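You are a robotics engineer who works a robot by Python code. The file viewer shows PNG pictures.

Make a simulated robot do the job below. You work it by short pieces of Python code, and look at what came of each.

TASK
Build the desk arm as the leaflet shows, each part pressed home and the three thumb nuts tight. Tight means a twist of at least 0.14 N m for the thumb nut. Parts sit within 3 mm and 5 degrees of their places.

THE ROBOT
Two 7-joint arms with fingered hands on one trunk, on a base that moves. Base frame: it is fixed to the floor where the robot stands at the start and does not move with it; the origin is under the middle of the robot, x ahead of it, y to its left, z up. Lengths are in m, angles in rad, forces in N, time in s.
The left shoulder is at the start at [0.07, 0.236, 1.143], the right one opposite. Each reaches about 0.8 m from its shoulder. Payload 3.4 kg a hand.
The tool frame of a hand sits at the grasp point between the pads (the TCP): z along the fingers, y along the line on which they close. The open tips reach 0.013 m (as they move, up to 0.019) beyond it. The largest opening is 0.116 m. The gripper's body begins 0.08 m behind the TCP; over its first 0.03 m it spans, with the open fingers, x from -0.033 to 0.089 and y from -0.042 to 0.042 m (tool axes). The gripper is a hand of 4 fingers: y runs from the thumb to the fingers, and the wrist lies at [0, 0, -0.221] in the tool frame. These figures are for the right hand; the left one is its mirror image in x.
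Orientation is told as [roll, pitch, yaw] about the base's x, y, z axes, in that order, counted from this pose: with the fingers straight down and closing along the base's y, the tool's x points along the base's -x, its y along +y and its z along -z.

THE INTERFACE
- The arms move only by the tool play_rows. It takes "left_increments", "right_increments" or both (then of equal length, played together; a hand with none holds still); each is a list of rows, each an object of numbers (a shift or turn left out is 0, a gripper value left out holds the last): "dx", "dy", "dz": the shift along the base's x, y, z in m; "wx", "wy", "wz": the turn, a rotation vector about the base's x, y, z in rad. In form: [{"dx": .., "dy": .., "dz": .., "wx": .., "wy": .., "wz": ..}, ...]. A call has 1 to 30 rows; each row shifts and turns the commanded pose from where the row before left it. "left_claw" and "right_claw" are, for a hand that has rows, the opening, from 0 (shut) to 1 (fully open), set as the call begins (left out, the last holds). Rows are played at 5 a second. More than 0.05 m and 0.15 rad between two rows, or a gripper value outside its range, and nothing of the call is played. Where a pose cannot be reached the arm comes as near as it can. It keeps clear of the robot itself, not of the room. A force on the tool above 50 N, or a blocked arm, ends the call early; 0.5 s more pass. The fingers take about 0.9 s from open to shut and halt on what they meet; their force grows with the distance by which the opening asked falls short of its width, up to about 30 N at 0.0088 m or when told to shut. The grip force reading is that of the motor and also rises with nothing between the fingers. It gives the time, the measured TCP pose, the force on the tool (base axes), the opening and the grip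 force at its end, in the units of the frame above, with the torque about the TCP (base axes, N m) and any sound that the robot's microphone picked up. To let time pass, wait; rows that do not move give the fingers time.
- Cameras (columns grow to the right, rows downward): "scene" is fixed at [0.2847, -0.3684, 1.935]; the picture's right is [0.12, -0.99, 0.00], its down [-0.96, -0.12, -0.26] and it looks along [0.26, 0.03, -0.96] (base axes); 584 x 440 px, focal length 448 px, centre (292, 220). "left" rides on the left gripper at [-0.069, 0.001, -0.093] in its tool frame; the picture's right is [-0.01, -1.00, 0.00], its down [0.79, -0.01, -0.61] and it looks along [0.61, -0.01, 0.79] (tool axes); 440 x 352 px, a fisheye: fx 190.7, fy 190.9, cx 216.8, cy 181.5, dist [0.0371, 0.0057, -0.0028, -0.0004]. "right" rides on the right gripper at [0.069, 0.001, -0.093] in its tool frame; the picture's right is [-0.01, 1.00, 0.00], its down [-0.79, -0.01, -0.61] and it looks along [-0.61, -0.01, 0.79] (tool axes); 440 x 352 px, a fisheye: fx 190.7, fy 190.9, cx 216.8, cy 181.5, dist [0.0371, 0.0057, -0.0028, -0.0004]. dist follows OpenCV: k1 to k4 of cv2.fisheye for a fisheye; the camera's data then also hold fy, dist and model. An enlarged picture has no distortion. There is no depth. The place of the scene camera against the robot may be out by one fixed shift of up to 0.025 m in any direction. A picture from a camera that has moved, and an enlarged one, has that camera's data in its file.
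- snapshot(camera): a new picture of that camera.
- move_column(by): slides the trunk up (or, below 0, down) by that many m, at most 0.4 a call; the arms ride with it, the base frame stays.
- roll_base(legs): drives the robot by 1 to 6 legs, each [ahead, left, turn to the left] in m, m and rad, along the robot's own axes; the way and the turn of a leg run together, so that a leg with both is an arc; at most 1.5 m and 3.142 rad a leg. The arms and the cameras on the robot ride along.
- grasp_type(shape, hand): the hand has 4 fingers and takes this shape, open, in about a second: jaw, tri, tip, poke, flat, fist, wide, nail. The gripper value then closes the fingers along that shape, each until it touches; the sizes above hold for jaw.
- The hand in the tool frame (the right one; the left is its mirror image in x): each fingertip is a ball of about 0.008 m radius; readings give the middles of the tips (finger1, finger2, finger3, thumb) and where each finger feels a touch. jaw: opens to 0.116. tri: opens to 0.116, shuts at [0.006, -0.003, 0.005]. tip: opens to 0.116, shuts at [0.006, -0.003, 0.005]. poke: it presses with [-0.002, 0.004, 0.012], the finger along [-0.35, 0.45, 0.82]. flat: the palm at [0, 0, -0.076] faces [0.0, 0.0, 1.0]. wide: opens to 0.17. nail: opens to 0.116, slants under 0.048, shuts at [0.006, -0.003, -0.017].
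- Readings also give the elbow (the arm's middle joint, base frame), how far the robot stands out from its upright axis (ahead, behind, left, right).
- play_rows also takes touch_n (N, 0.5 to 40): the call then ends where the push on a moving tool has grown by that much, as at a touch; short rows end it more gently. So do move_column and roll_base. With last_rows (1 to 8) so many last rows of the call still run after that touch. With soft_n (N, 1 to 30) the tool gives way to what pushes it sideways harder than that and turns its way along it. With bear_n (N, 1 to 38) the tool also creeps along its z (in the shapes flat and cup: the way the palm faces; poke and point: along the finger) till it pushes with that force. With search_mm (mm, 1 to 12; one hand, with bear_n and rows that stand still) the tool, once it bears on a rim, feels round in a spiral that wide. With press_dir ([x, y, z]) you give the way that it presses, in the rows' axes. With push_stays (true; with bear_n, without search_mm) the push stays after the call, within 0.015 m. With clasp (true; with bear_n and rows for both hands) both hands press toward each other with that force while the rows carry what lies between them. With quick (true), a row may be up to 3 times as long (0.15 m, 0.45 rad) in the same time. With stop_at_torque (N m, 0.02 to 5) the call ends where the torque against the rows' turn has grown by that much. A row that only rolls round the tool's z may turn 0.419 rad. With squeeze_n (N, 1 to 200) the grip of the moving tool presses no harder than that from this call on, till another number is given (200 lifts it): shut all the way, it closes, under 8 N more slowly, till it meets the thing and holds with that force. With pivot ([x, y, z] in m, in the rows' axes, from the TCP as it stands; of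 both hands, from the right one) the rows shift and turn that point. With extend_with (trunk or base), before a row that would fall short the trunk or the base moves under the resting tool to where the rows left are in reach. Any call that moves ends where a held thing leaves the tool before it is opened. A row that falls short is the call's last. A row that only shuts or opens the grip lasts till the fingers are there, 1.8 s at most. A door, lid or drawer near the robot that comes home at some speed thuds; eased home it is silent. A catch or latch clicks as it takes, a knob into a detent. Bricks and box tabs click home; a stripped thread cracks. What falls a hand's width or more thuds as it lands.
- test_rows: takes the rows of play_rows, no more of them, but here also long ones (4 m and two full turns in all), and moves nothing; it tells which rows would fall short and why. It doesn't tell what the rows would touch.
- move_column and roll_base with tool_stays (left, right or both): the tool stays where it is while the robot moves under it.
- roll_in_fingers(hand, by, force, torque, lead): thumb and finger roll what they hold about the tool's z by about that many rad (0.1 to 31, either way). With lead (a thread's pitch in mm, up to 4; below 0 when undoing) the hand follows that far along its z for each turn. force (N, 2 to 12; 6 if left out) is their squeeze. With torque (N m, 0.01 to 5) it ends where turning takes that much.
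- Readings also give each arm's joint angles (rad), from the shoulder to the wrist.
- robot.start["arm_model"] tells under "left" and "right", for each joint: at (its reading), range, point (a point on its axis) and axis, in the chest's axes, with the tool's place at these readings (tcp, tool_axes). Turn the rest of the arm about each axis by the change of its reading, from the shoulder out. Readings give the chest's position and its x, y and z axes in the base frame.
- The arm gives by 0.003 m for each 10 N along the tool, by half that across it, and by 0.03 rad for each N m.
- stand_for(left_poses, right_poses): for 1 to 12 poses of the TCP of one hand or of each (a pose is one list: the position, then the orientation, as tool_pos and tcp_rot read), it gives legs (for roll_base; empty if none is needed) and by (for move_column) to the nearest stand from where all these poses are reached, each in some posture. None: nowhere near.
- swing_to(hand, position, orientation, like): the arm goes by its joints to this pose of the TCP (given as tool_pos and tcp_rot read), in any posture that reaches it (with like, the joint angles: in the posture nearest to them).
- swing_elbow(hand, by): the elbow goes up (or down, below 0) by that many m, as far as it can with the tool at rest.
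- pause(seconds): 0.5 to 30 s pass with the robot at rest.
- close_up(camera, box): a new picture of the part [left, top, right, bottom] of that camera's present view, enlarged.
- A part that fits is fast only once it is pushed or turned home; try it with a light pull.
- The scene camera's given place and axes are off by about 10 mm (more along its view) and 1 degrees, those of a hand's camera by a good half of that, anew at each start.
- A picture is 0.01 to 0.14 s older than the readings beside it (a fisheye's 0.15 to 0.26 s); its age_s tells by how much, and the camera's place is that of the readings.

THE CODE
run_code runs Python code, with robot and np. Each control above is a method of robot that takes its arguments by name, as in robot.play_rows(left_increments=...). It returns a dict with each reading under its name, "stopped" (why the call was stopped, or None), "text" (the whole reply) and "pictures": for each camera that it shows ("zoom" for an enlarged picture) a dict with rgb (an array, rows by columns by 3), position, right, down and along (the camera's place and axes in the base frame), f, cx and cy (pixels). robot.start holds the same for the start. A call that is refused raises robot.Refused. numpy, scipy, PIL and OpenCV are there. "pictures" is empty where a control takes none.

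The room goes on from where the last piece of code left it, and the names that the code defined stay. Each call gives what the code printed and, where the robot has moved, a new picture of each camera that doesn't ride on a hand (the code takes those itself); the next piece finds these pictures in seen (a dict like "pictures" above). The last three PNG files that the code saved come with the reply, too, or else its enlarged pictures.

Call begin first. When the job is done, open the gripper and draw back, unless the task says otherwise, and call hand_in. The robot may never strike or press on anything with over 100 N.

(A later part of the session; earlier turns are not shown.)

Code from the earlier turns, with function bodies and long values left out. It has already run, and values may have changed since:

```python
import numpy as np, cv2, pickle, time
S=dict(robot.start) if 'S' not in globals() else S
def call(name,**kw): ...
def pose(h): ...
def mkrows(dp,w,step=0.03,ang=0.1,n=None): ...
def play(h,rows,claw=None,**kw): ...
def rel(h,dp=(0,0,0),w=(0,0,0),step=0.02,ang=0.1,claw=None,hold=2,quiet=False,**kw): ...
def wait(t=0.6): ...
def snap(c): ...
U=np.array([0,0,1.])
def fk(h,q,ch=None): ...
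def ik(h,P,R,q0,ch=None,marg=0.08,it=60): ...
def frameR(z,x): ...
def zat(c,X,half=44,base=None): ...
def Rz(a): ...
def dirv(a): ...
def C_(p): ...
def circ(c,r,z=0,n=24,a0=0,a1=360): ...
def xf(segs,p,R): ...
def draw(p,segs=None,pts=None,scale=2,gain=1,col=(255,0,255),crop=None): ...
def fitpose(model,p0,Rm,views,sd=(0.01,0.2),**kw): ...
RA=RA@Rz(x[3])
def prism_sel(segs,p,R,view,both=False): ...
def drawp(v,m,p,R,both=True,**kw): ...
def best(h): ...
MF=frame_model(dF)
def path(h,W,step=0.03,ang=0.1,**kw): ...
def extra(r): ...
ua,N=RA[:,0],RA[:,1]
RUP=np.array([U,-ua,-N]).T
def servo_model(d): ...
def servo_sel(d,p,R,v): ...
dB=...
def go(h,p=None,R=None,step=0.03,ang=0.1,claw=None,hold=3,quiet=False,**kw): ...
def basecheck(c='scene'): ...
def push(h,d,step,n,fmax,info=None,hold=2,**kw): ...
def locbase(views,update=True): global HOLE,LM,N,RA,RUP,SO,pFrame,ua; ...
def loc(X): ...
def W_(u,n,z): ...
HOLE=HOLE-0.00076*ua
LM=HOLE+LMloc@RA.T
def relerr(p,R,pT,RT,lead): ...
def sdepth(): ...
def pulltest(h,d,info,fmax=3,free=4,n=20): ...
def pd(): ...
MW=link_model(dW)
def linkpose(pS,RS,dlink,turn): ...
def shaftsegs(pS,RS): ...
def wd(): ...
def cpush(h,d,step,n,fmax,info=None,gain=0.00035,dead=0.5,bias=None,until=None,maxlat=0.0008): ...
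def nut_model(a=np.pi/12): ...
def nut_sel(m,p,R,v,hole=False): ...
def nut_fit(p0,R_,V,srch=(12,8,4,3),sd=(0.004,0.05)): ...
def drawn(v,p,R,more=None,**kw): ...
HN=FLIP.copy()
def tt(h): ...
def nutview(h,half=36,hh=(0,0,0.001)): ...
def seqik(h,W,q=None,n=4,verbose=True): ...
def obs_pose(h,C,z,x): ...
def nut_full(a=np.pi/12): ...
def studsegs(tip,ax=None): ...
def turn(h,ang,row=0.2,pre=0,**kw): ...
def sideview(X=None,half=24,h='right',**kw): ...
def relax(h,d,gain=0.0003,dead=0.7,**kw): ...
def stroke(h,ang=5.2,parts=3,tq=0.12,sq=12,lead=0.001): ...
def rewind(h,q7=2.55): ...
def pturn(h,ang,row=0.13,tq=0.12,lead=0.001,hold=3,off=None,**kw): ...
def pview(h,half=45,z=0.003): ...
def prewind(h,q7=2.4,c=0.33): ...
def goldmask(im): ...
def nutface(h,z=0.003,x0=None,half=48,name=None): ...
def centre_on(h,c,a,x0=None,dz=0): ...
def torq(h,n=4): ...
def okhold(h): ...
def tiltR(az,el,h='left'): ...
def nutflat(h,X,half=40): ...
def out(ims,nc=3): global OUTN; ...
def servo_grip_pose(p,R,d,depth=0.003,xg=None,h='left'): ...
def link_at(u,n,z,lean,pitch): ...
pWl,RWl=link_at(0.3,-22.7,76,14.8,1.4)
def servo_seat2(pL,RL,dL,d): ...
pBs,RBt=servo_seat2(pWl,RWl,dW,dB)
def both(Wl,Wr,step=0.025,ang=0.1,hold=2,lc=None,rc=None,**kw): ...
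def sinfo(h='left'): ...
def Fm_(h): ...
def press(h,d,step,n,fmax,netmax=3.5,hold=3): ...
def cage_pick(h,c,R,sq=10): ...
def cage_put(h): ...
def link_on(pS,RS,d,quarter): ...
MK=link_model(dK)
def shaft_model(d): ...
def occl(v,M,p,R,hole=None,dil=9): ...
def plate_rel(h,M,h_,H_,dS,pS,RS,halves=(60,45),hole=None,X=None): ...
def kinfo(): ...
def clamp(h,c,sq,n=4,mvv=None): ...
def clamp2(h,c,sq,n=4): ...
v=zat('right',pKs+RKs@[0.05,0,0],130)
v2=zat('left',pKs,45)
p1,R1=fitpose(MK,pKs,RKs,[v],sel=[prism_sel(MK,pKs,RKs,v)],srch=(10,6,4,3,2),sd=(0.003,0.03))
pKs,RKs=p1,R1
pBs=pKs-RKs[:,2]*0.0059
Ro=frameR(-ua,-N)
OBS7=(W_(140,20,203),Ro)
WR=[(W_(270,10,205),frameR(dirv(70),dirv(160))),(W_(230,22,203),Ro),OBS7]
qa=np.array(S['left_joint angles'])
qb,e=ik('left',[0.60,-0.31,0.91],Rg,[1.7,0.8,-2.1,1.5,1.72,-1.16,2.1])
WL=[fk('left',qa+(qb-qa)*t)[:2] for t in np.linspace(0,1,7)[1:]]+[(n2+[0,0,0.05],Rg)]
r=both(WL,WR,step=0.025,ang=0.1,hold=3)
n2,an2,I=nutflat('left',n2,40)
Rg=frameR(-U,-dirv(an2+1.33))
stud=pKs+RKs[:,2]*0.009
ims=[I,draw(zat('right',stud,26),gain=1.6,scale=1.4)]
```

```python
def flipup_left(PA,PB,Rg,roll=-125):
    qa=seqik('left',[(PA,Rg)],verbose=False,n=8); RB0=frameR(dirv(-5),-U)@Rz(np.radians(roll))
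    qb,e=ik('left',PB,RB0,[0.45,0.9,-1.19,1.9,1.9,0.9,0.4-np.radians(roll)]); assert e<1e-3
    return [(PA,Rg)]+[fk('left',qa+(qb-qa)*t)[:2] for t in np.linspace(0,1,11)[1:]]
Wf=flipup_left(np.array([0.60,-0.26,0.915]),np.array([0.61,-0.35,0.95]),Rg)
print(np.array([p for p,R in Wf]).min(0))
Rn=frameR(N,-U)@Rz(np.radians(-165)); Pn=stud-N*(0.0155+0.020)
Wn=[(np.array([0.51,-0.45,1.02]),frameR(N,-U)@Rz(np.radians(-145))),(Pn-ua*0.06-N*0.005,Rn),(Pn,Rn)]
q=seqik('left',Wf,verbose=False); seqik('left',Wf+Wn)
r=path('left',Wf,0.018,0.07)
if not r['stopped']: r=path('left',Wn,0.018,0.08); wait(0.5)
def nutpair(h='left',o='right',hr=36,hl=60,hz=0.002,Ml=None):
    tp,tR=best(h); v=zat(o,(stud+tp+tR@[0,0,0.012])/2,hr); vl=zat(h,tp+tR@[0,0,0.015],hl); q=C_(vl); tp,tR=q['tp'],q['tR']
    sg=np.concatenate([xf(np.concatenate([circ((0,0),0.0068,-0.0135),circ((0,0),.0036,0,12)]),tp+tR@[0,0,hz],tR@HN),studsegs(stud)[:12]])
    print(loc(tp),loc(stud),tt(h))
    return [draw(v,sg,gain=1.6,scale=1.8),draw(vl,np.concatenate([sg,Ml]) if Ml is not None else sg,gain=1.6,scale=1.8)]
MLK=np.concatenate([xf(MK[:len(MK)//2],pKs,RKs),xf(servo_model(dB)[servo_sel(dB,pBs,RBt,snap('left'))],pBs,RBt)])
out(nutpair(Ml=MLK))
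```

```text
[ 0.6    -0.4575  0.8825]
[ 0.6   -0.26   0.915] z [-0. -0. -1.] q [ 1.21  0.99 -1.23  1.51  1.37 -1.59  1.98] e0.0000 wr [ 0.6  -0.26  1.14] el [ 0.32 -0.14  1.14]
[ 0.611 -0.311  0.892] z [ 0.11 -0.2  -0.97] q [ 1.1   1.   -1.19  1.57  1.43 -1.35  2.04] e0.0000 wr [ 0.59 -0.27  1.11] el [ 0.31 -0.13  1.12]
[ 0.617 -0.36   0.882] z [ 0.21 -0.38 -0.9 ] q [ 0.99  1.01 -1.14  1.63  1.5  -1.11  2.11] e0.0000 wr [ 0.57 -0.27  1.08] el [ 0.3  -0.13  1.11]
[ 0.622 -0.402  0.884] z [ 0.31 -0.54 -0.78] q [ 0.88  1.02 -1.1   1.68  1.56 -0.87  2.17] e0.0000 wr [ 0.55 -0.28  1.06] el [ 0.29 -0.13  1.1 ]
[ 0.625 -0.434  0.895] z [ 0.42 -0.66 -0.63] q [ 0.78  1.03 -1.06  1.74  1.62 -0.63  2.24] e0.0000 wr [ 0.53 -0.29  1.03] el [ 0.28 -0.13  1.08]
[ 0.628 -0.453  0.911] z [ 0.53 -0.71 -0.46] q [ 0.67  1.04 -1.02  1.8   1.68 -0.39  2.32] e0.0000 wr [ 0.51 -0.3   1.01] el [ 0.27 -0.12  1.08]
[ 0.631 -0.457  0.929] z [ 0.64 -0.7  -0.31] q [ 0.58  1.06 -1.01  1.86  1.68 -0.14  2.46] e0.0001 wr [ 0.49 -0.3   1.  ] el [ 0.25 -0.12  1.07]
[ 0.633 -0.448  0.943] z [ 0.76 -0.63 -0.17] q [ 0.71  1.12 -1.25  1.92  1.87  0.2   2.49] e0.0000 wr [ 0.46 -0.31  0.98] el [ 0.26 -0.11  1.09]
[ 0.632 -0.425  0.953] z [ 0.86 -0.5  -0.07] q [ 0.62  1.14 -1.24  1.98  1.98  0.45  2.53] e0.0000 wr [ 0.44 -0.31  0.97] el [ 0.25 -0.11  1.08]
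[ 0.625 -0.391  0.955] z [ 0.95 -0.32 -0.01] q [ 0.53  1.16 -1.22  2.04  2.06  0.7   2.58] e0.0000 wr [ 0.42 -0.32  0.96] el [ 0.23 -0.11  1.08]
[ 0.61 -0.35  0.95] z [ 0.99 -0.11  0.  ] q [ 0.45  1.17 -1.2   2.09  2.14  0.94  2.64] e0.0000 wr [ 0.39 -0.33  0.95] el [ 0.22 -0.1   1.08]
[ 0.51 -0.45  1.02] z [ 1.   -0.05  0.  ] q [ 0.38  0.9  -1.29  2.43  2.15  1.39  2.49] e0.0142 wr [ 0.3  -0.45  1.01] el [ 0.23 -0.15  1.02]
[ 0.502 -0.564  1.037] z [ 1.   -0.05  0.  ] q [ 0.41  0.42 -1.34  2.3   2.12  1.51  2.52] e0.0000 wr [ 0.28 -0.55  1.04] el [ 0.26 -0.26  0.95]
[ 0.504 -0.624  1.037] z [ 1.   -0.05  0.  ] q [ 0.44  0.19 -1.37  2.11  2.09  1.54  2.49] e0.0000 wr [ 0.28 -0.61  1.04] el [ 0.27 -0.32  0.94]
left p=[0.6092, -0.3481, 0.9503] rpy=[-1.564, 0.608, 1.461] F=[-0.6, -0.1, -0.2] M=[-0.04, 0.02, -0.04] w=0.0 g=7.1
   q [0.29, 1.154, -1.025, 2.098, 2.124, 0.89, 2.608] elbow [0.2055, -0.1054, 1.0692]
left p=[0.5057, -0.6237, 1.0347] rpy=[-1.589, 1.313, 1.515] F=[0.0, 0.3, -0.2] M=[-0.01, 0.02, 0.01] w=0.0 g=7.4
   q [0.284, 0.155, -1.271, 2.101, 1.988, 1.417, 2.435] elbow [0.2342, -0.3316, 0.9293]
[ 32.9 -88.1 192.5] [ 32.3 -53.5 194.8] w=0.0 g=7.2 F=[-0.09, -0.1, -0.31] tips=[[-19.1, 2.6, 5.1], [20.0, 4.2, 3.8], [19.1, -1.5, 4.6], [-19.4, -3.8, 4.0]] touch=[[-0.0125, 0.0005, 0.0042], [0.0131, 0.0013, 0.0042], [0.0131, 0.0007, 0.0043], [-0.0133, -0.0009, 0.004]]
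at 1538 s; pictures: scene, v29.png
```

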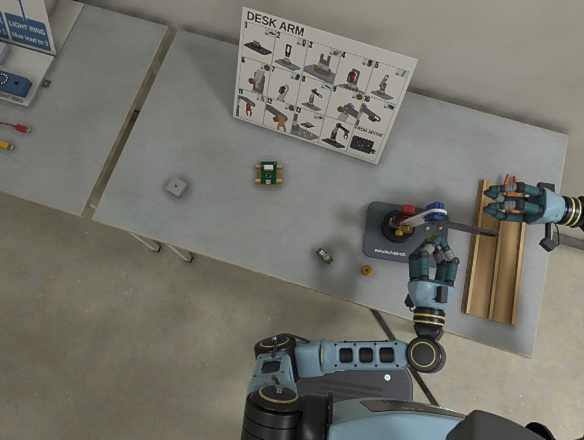

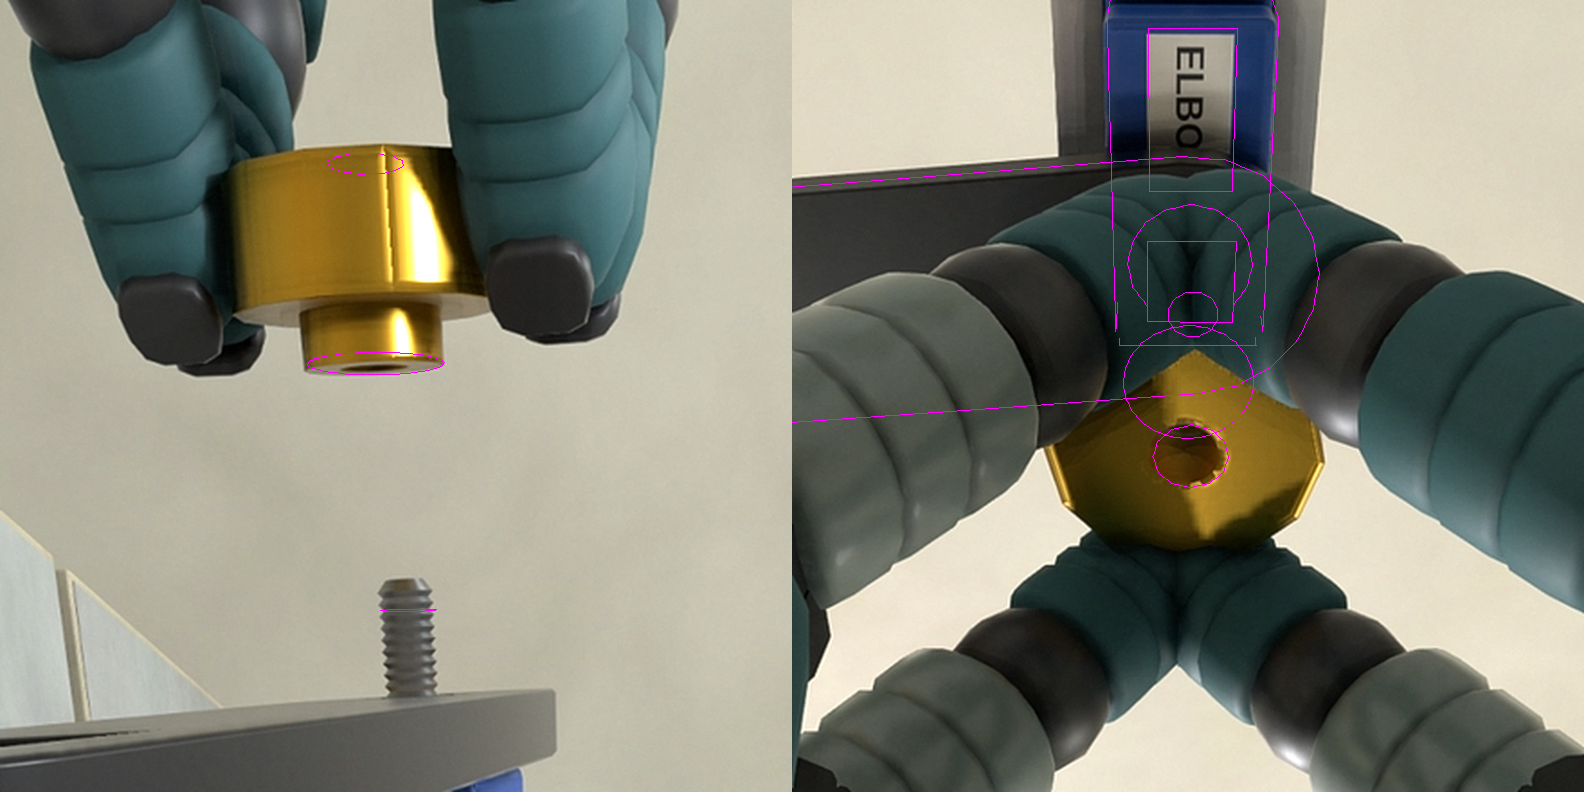

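```python
stud=stud-N*0.0025
Rn=frameR(N,-U)@Rz(np.radians(-180)); go('left',stud-N*(0.0155+0.0035),Rn,step=0.004,ang=0.08,touch_n=2); print(S['left_joint angles'])
out(nutpair(Ml=MLK,hr=26))
```

```text
left at [0.5193, -0.6256, 1.0369] err [-0.8  1.1  0.2] [-0.2 -0.1  0. ] F [0.3, -0.02, -0.13] w 0.0
[0.269, 0.138, -1.218, 2.089, 2.012, 1.363, 2.669]
[ 32.9 -74.6 195.2] [ 32.3 -56.  194.8] w=0.0 g=8.0 F=[0.3, -0.02, -0.13] tips=[[-19.0, 3.7, 4.4], [20.0, 4.2, 3.8], [18.3, -2.5, 3.0], [-19.4, -3.8, 4.0]] touch=[None, [0.0127, 0.0008, 0.0043], [0.0128, -0.0003, 0.0039], None]
at 1540 s; pictures: scene, v30.png
```

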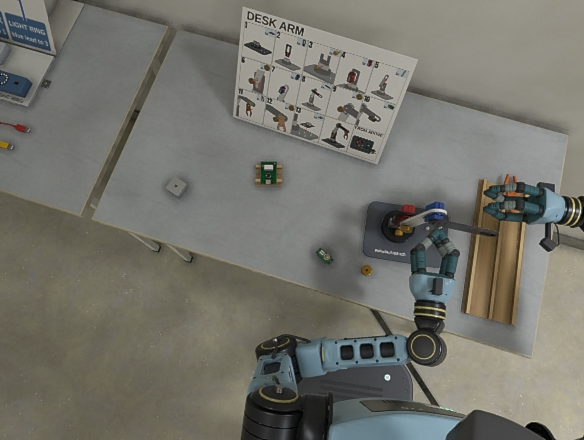

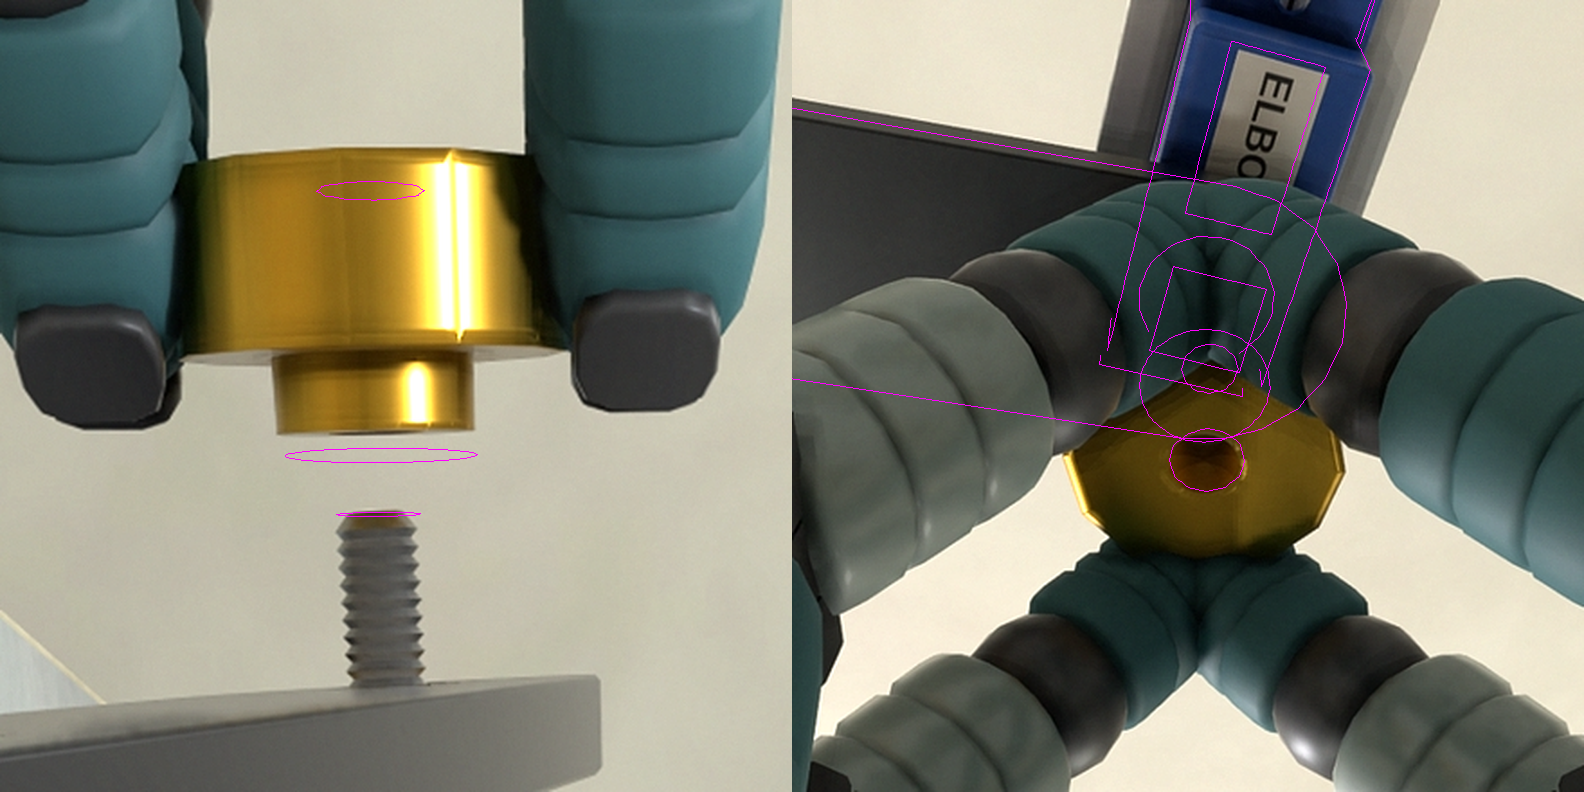

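```python
rel('left',-ua*0.0006+N*0.003,step=0.004,quiet=True)
r=cpush('left',N,0.0025,11,1.2,info=lambda:loc(best('left')[0]))
def sv2(half=24): 
    tp,tR=best('left'); return draw(zat('right',tp+tR@[0,0,0.012],half),gain=1.6,scale=1.4)
out([sv2(),nutview('left')[1]]); print(tt('left'))
```

```text
0 [ 32.5 -69.2 193.8] F [ 0.1 -0.3 -0.1] M [-0.05 -0.    0.06]
   1 [ 31.6 -66.5 194.2] F [ 0.2 -0.1 -0.1] M [ 0.04 -0.01 -0.01]
   2 [ 31.4 -64.  194.5] F [ 0.1 -0.1 -0.2] M [-0.01  0.01 -0.01]
   3 [ 31.7 -62.3 194. ] F [-0.2 -0.3 -0.3] M [0.01 0.01 0.02]
   4 [ 32.  -58.8 194.3] F [-0.2 -0.3 -0.3] M [-0.04  0.01 -0.02]
   5 [ 31.5 -57.5 193.9] F [-0.  -1.8  0.1] M [ 0.03 -0.01 -0.05]
w=0.0 g=7.7 F=[-1.76, 0.09, 0.06] tips=[[-18.3, 3.0, 4.5], [19.2, 3.8, 4.2], [18.2, -2.6, 3.9], [-18.8, -3.2, 5.5]] touch=None
at 1550 s; pictures: scene, v31.png
```

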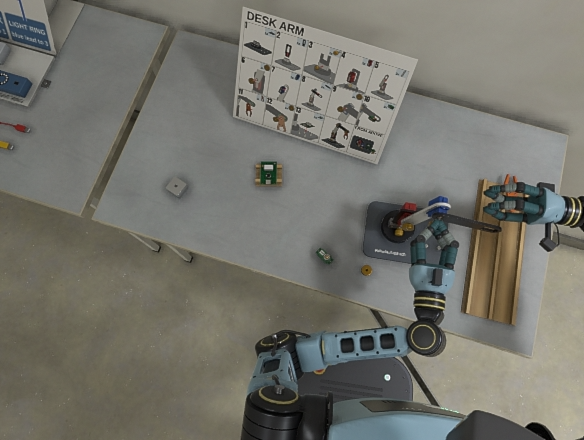

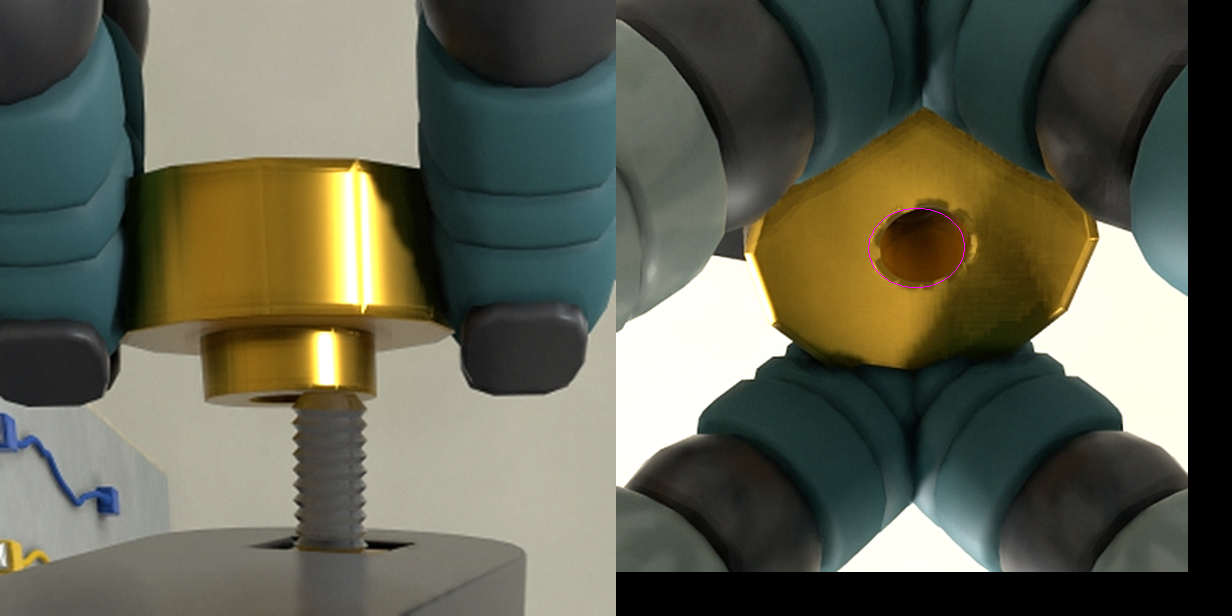

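```python
rel('left',-N*0.0012,step=0.002,quiet=True)
rel('left',U*0.0033+ua*0.001,step=0.001,quiet=True,hold=3); print(loc(best('left')[0]),RA.T@Fm_('left')); ims=[sv2(),nutview('left')[1]]
r=cpush('left',N,0.0015,7,1.2,info=lambda:loc(best('left')[0]))
out(ims+[sv2(),nutview('left')[1]],2); print(tt('left'))
```

```text
[ 31.7 -58.  196.4] [ 0.0331 -0.2888 -0.07  ]
   0 [ 32.1 -57.  198.5] F [-0.3 -0.7 -0. ] M [ 0.   -0.02 -0.02]
   1 [ 32.1 -55.7 197.2] F [-0.4 -1.4 -0.5] M [-0.01  0.01  0.02]
w=0.0 g=8.5 F=[-1.38, 0.44, -0.51] tips=[[-19.1, 2.0, 4.0], [19.2, 3.8, 4.2], [19.6, -3.9, 3.8], [-18.9, -3.9, 3.9]] touch=None
at 1556 s; pictures: scene, v32.png
```

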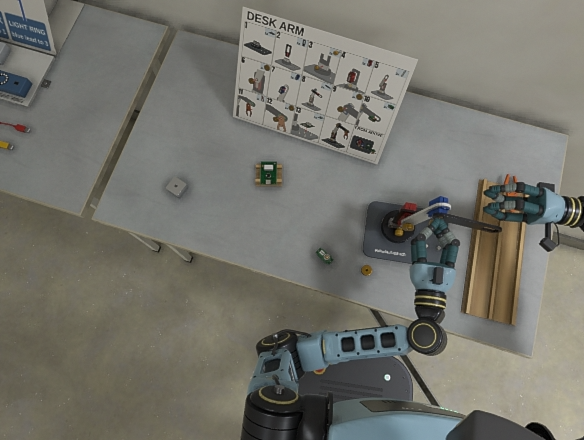

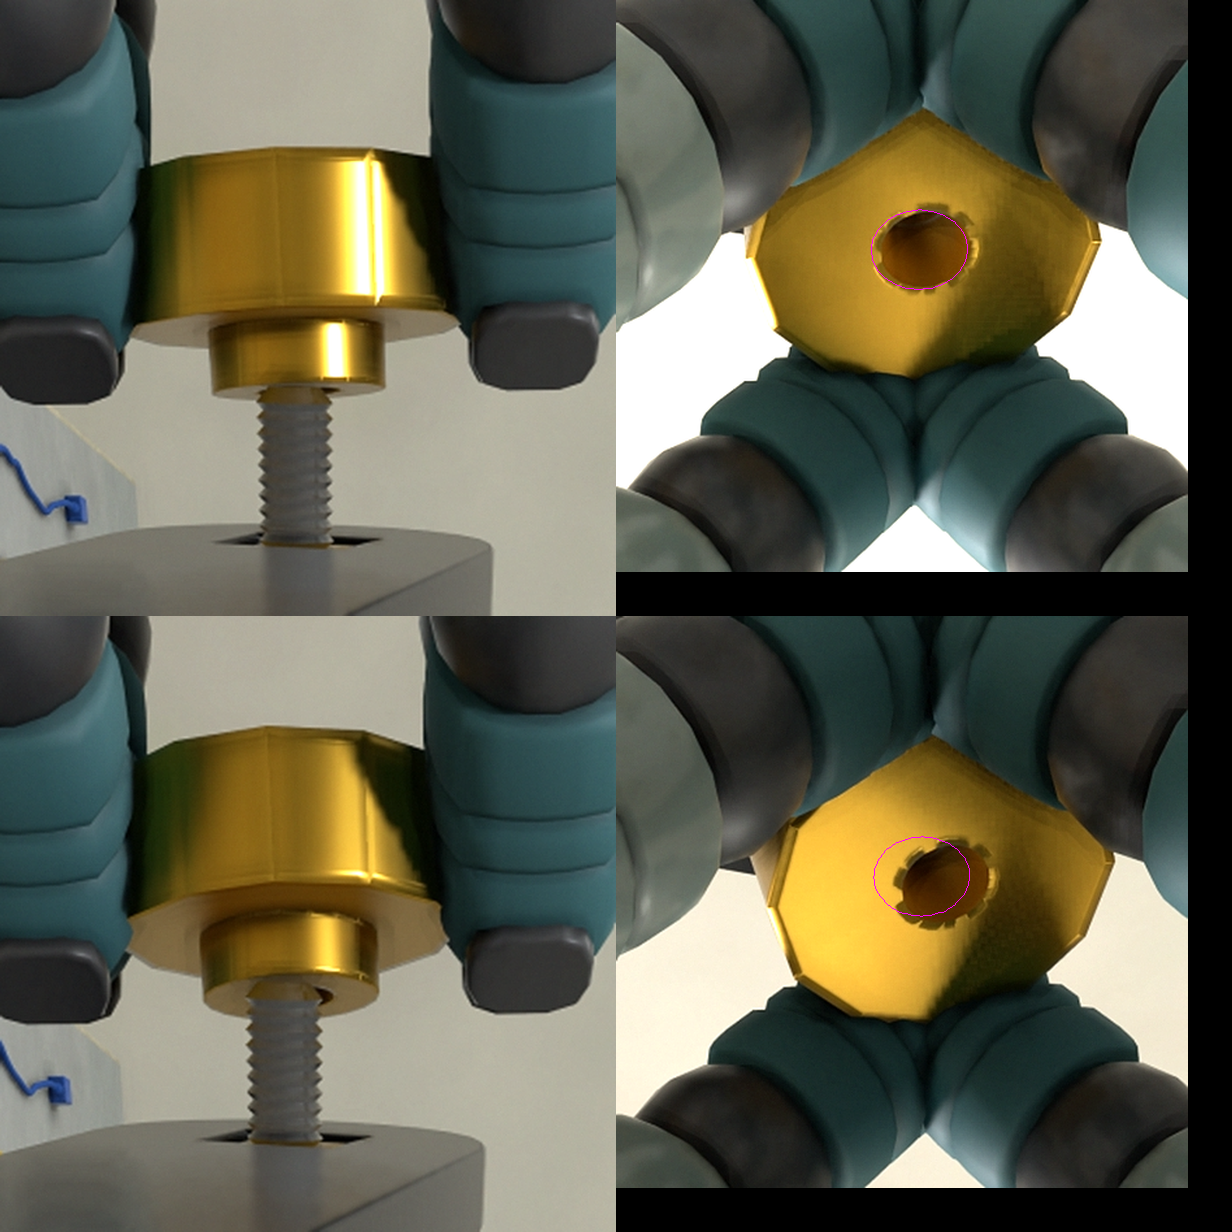

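```python
ims=[]
for i in range(2):
    rel('left',ua*0.0014-U*0.0002,step=0.001,quiet=True,hold=3); print(loc(best('left')[0]),RA.T@Fm_('left')); ims+=[sv2(),nutview('left')[1]]
out(ims,2)
```

```text
[ 33.7 -55.5 198.2] [-0.5161 -0.9843 -0.1   ]
[ 35.5 -54.9 197.7] [-0.2937 -1.0343 -0.27  ]
at 1559 s; pictures: scene, v33.png
```

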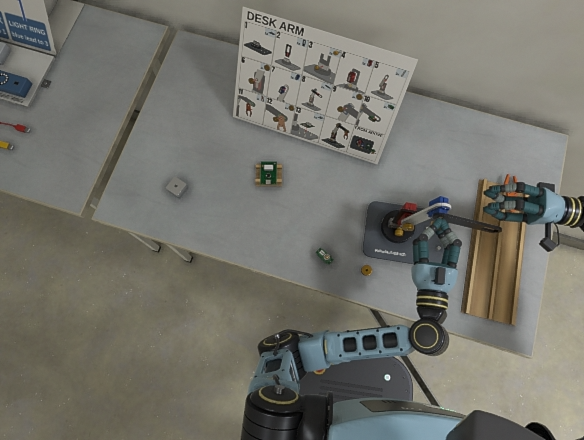

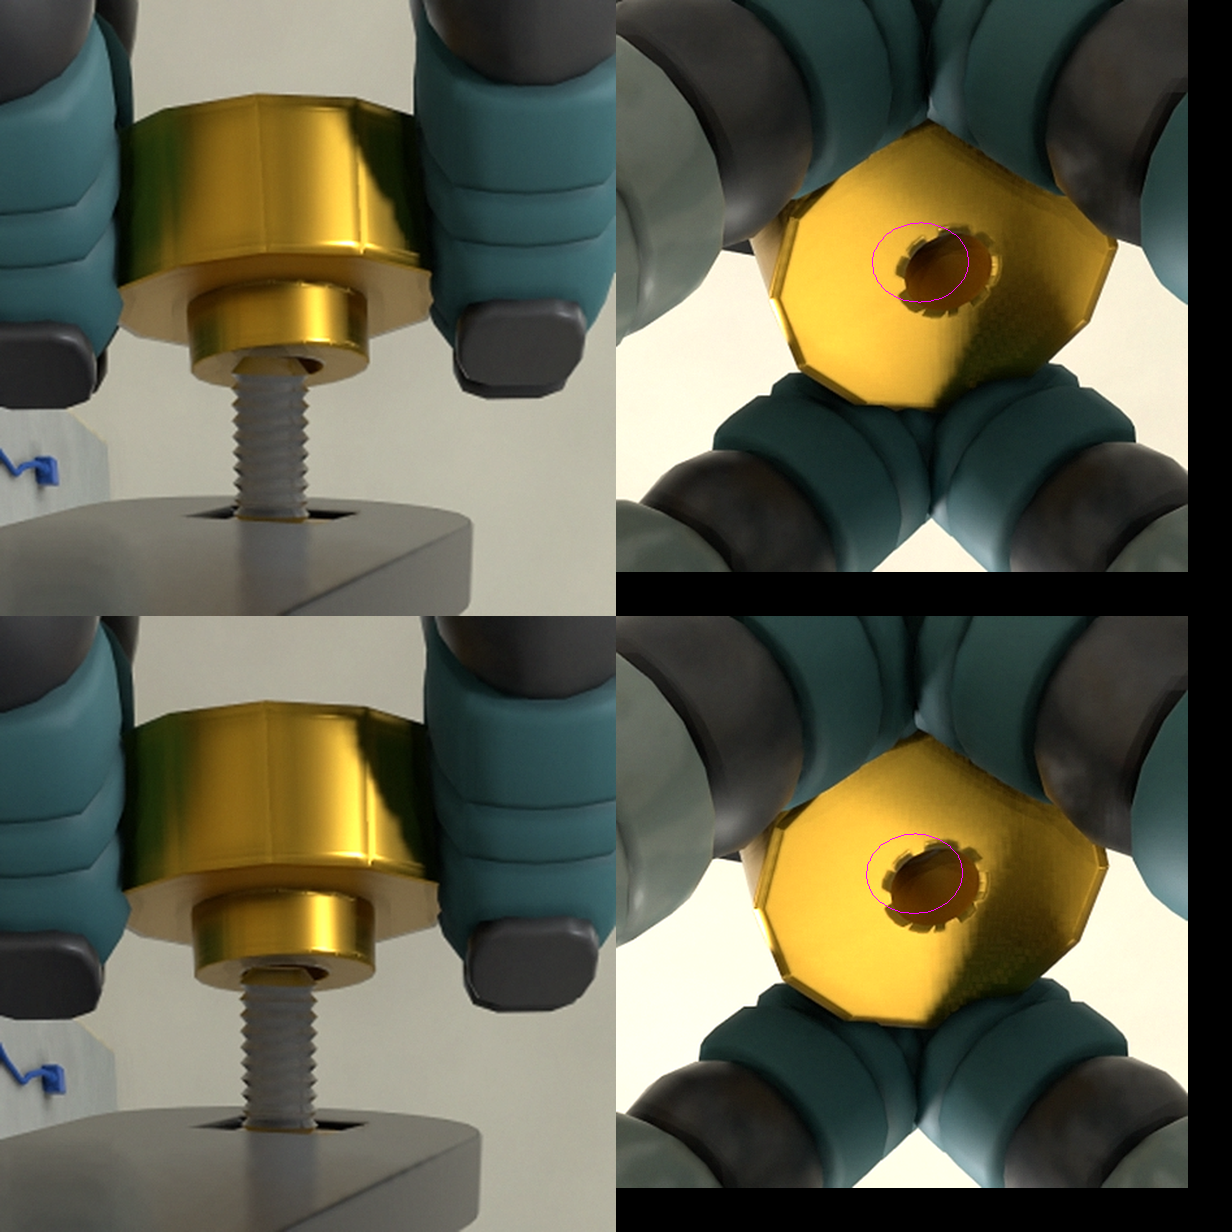

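```python
ims=[]
for i in range(2):
    rel('left',ua*0.0014-U*0.0003,step=0.001,quiet=True,hold=3); print(loc(best('left')[0]),RA.T@Fm_('left')); ims+=[sv2(),nutview('left')[1]]
out(ims,2)
```

```text
[ 37.6 -54.8 197.8] [ 0.0029 -0.7306 -0.34  ]
[ 38.3 -53.2 196.8] [-0.1249 -0.1157 -0.39  ]
at 1563 s; pictures: scene, v34.png
```

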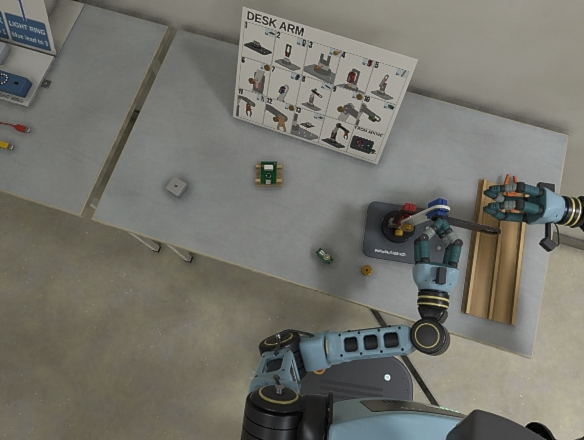

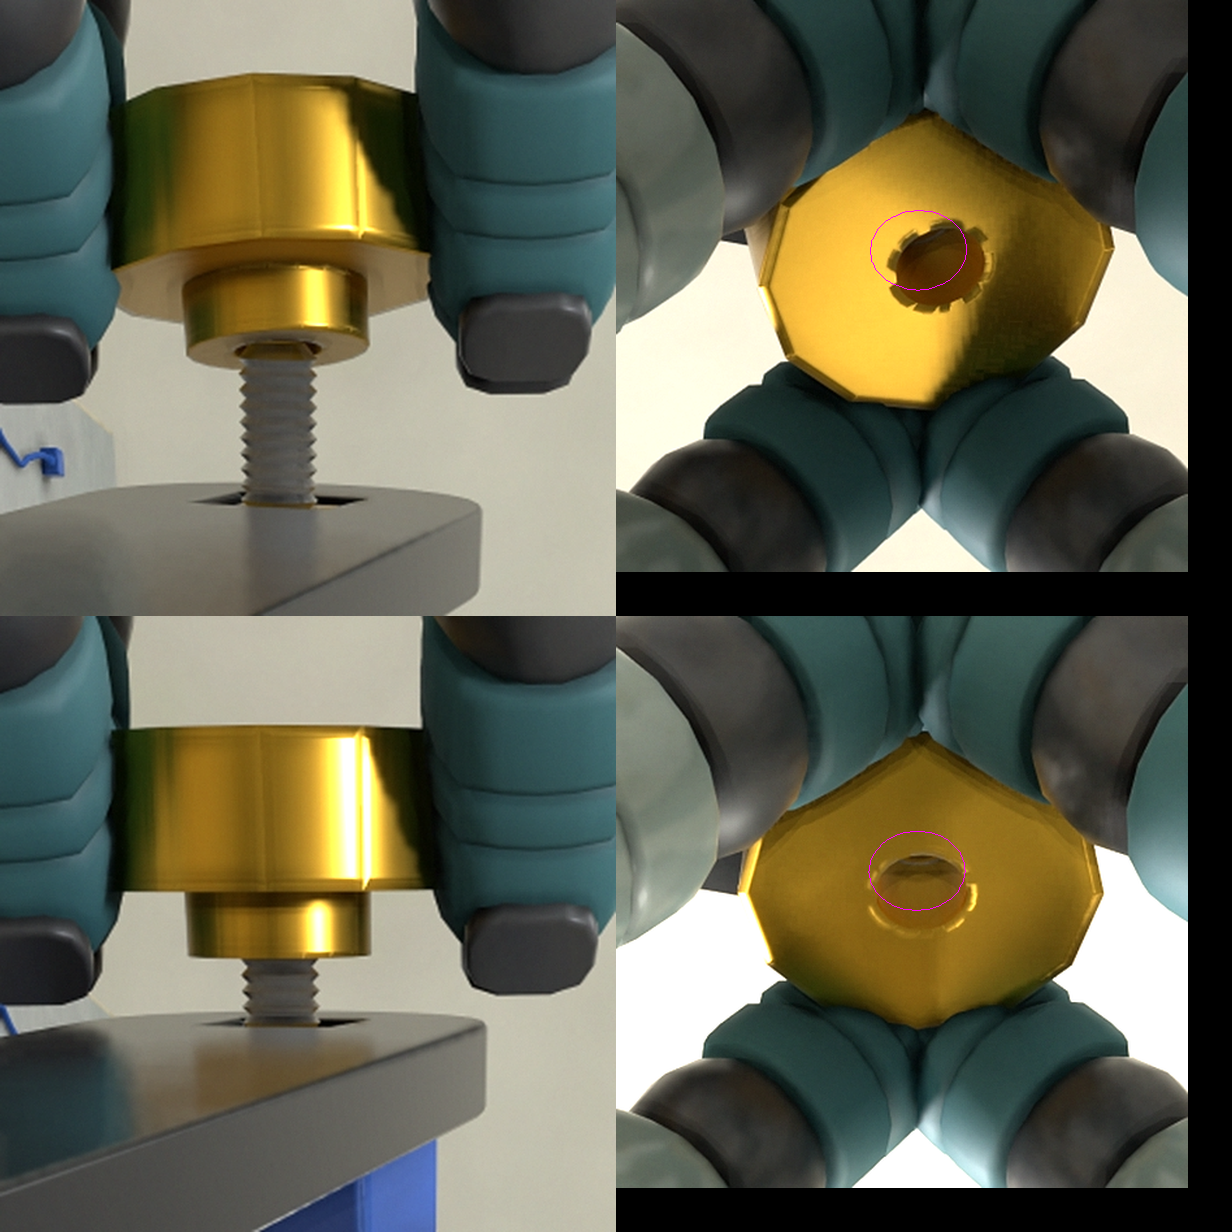

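```python
r=cpush('left',N,0.0015,5,0.6,info=lambda:loc(best('left')[0])); ims=[sv2()]
def cturn(h,ang,adv=None,tq=0.12):
    adv=0.001*ang/2/np.pi if adv is None else adv
    r=play(h,mkrows(N*adv,N*ang,ang=0.22)+[{}]*3,stop_at_torque=tq)
    print('  q7',S[h+'_joint angles'][6],'at',loc(best(h)[0]),'F',(RA.T@Fm_(h)).round(1),'M',(RA.T@S[h+'_moment']).round(2),*extra(r)); return r
for i in range(2):
    r=cturn('left',np.pi/2); relax('left',N)
ims+=[sv2(),nutview('left')[1]]; out(ims)
```

```text
0 [ 38.8 -53.4 197. ] F [-0.  -0.2 -1.2] M [ 0.   -0.01 -0.02]
   1 [ 38.4 -51.  197.3] F [ 0.2 -0.1 -0.4] M [-0.    0.01  0.  ]
   2 [ 39.1 -50.3 197.4] F [ 0.4 -0.7  1.8] M [0.05 0.   0.02] stopped in row 4 (left hand): the force on the tool changed by as much as was asked; the commanded pose now lies on the row's line, as far along as the tool got
  q7 1.25 at [ 38.8 -49.7 197.3] F [ 0.2 -0.7  0.2] M [ 0.01 -0.02 -0.04]
  q7 -0.201 at [ 38.2 -50.3 196.5] F [ 0.4 -1.   2.1] M [ 0.    0.   -0.02]
at 1577 s; pictures: scene, v35.png
```

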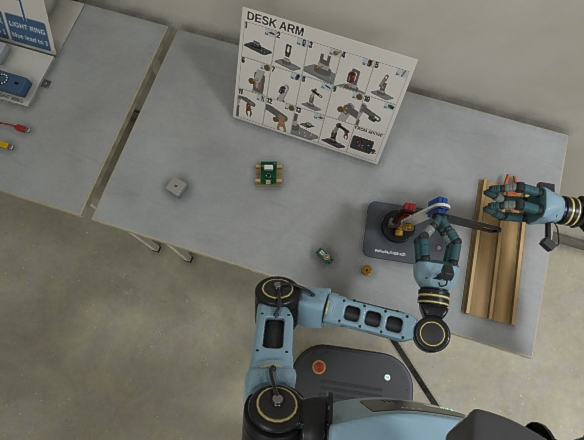

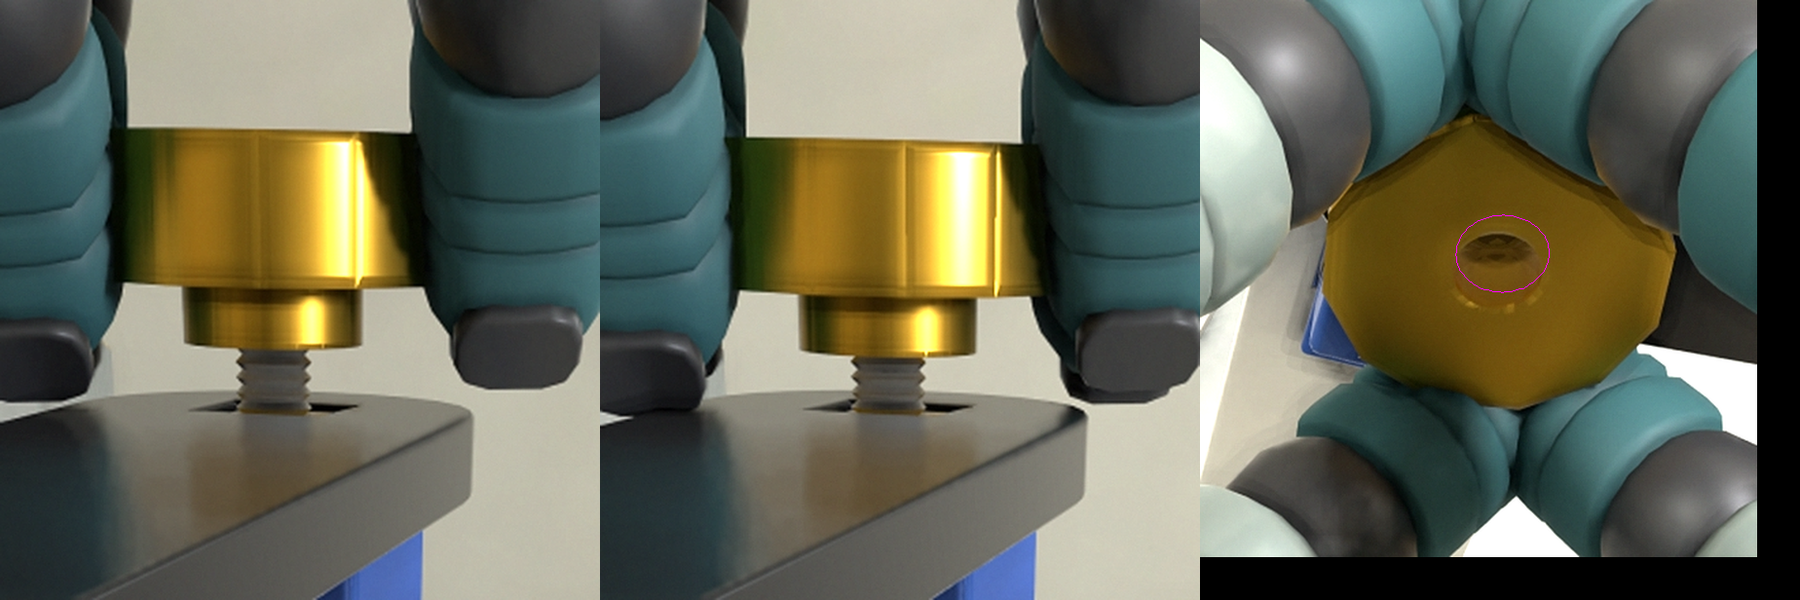

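```python
rel('left',-N*0.002,step=0.002,quiet=True)
for i in range(2): r=cturn('left',1.15,adv=0); relax('left',N)
for i in range(3):
    rel('left',-N*0.0025,step=0.0015,quiet=True,hold=3); relax('left',N); print(loc(best('left')[0]),(RA.T@Fm_('left')).round(1))
play('left',[{}]*3,0.2); rel('left',-N*0.006,step=0.003,quiet=True); rewind('left',2.65)
c,a,I=nutface('left',0.003,x0=0.0); out([I,sv2(30)]); print(loc(best('left')[0]))
```

```text
q7 -1.342 at [ 39.2 -50.7 197.3] F [ 0.2  0.3 -1.9] M [ 0.   -0.04 -0.04]
  q7 -2.48 at [ 39.2 -51.2 196.6] F [-0.1 -0.7 -0.4] M [-0.02 -0.05 -0.06]
[ 38.7 -53.1 196.8] [-0.2 -0.  -0.3]
[ 39.3 -55.9 196. ] [ 0.2  0.2 -1.7]
[ 38.7 -58.4 196. ] [-0.1 -0.1 -1.6]
nut at tool x,y -0.98 1.42 flat angle 0.0
[ 38.3 -64.7 197.1]
at 1595 s; pictures: scene, v36.png
```

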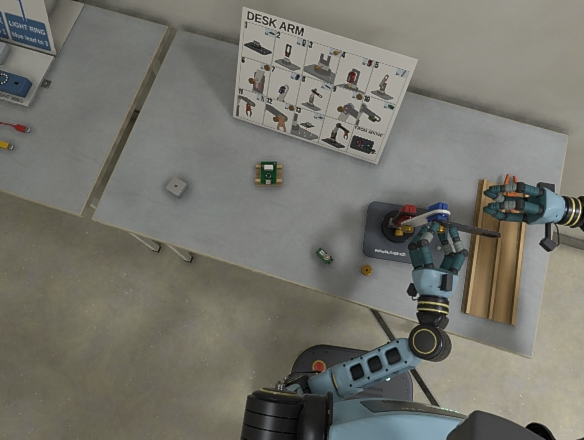

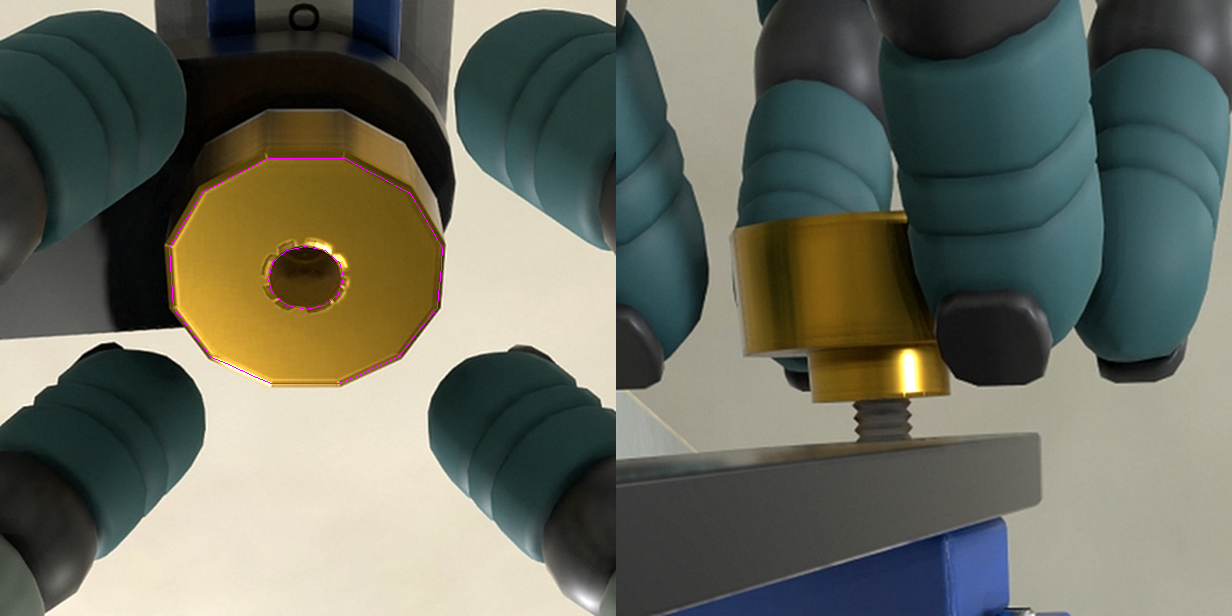

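```python
q7keep=S['left_joint angles'][6]
path('left',[(W_(30,-90,185),pose('left')[1]),(W_(10,-110,150),frameR(N,-U)@Rz(-1.4)),(W_(10,-115,100),frameR(N,-U))],0.02,0.14,claw=1.0); wait(0.5)
HOLE0,RA0=HOLE.copy(),RA.copy()
zb=zat('left',LM[1],56); locbase([zb],update=False); basecheck('scene')
v=zat('left',W_(10,-15,110),105)
pF_,RF_=HOLE-N*0.0027,RUP
sg=np.concatenate([xf(MF[:len(MF)//2],pF_,RF_),xf(MW[:len(MW)//2],pWl,RWl),xf(MK[:len(MK)//2],pKs,RKs)])
out([draw(v,sg,gain=1.5,scale=2),draw(snap('left'),sg,gain=1.5,scale=2)])
```

```text
left p=[0.4804, -0.6008, 0.9406] rpy=[-0.067, -1.566, 0.02] F=[0.3, 0.4, -0.1] M=[0.02, -0.02, 0.01] w=0.116 g=0.1
   q [0.038, 0.278, -1.237, 1.988, 1.756, 1.255, -0.175] elbow [0.1682, -0.2979, 0.9189]
[[ 0.1 -0.   0.1  0.   0.1  0. ]]
turn deg 0.019741542199213716 shift [0.0982 0.0071]
base shift [None, array([-0.8, -0. ]), array([-0.8,  0. ])]
at 1600 s; pictures: scene, v37.png
```

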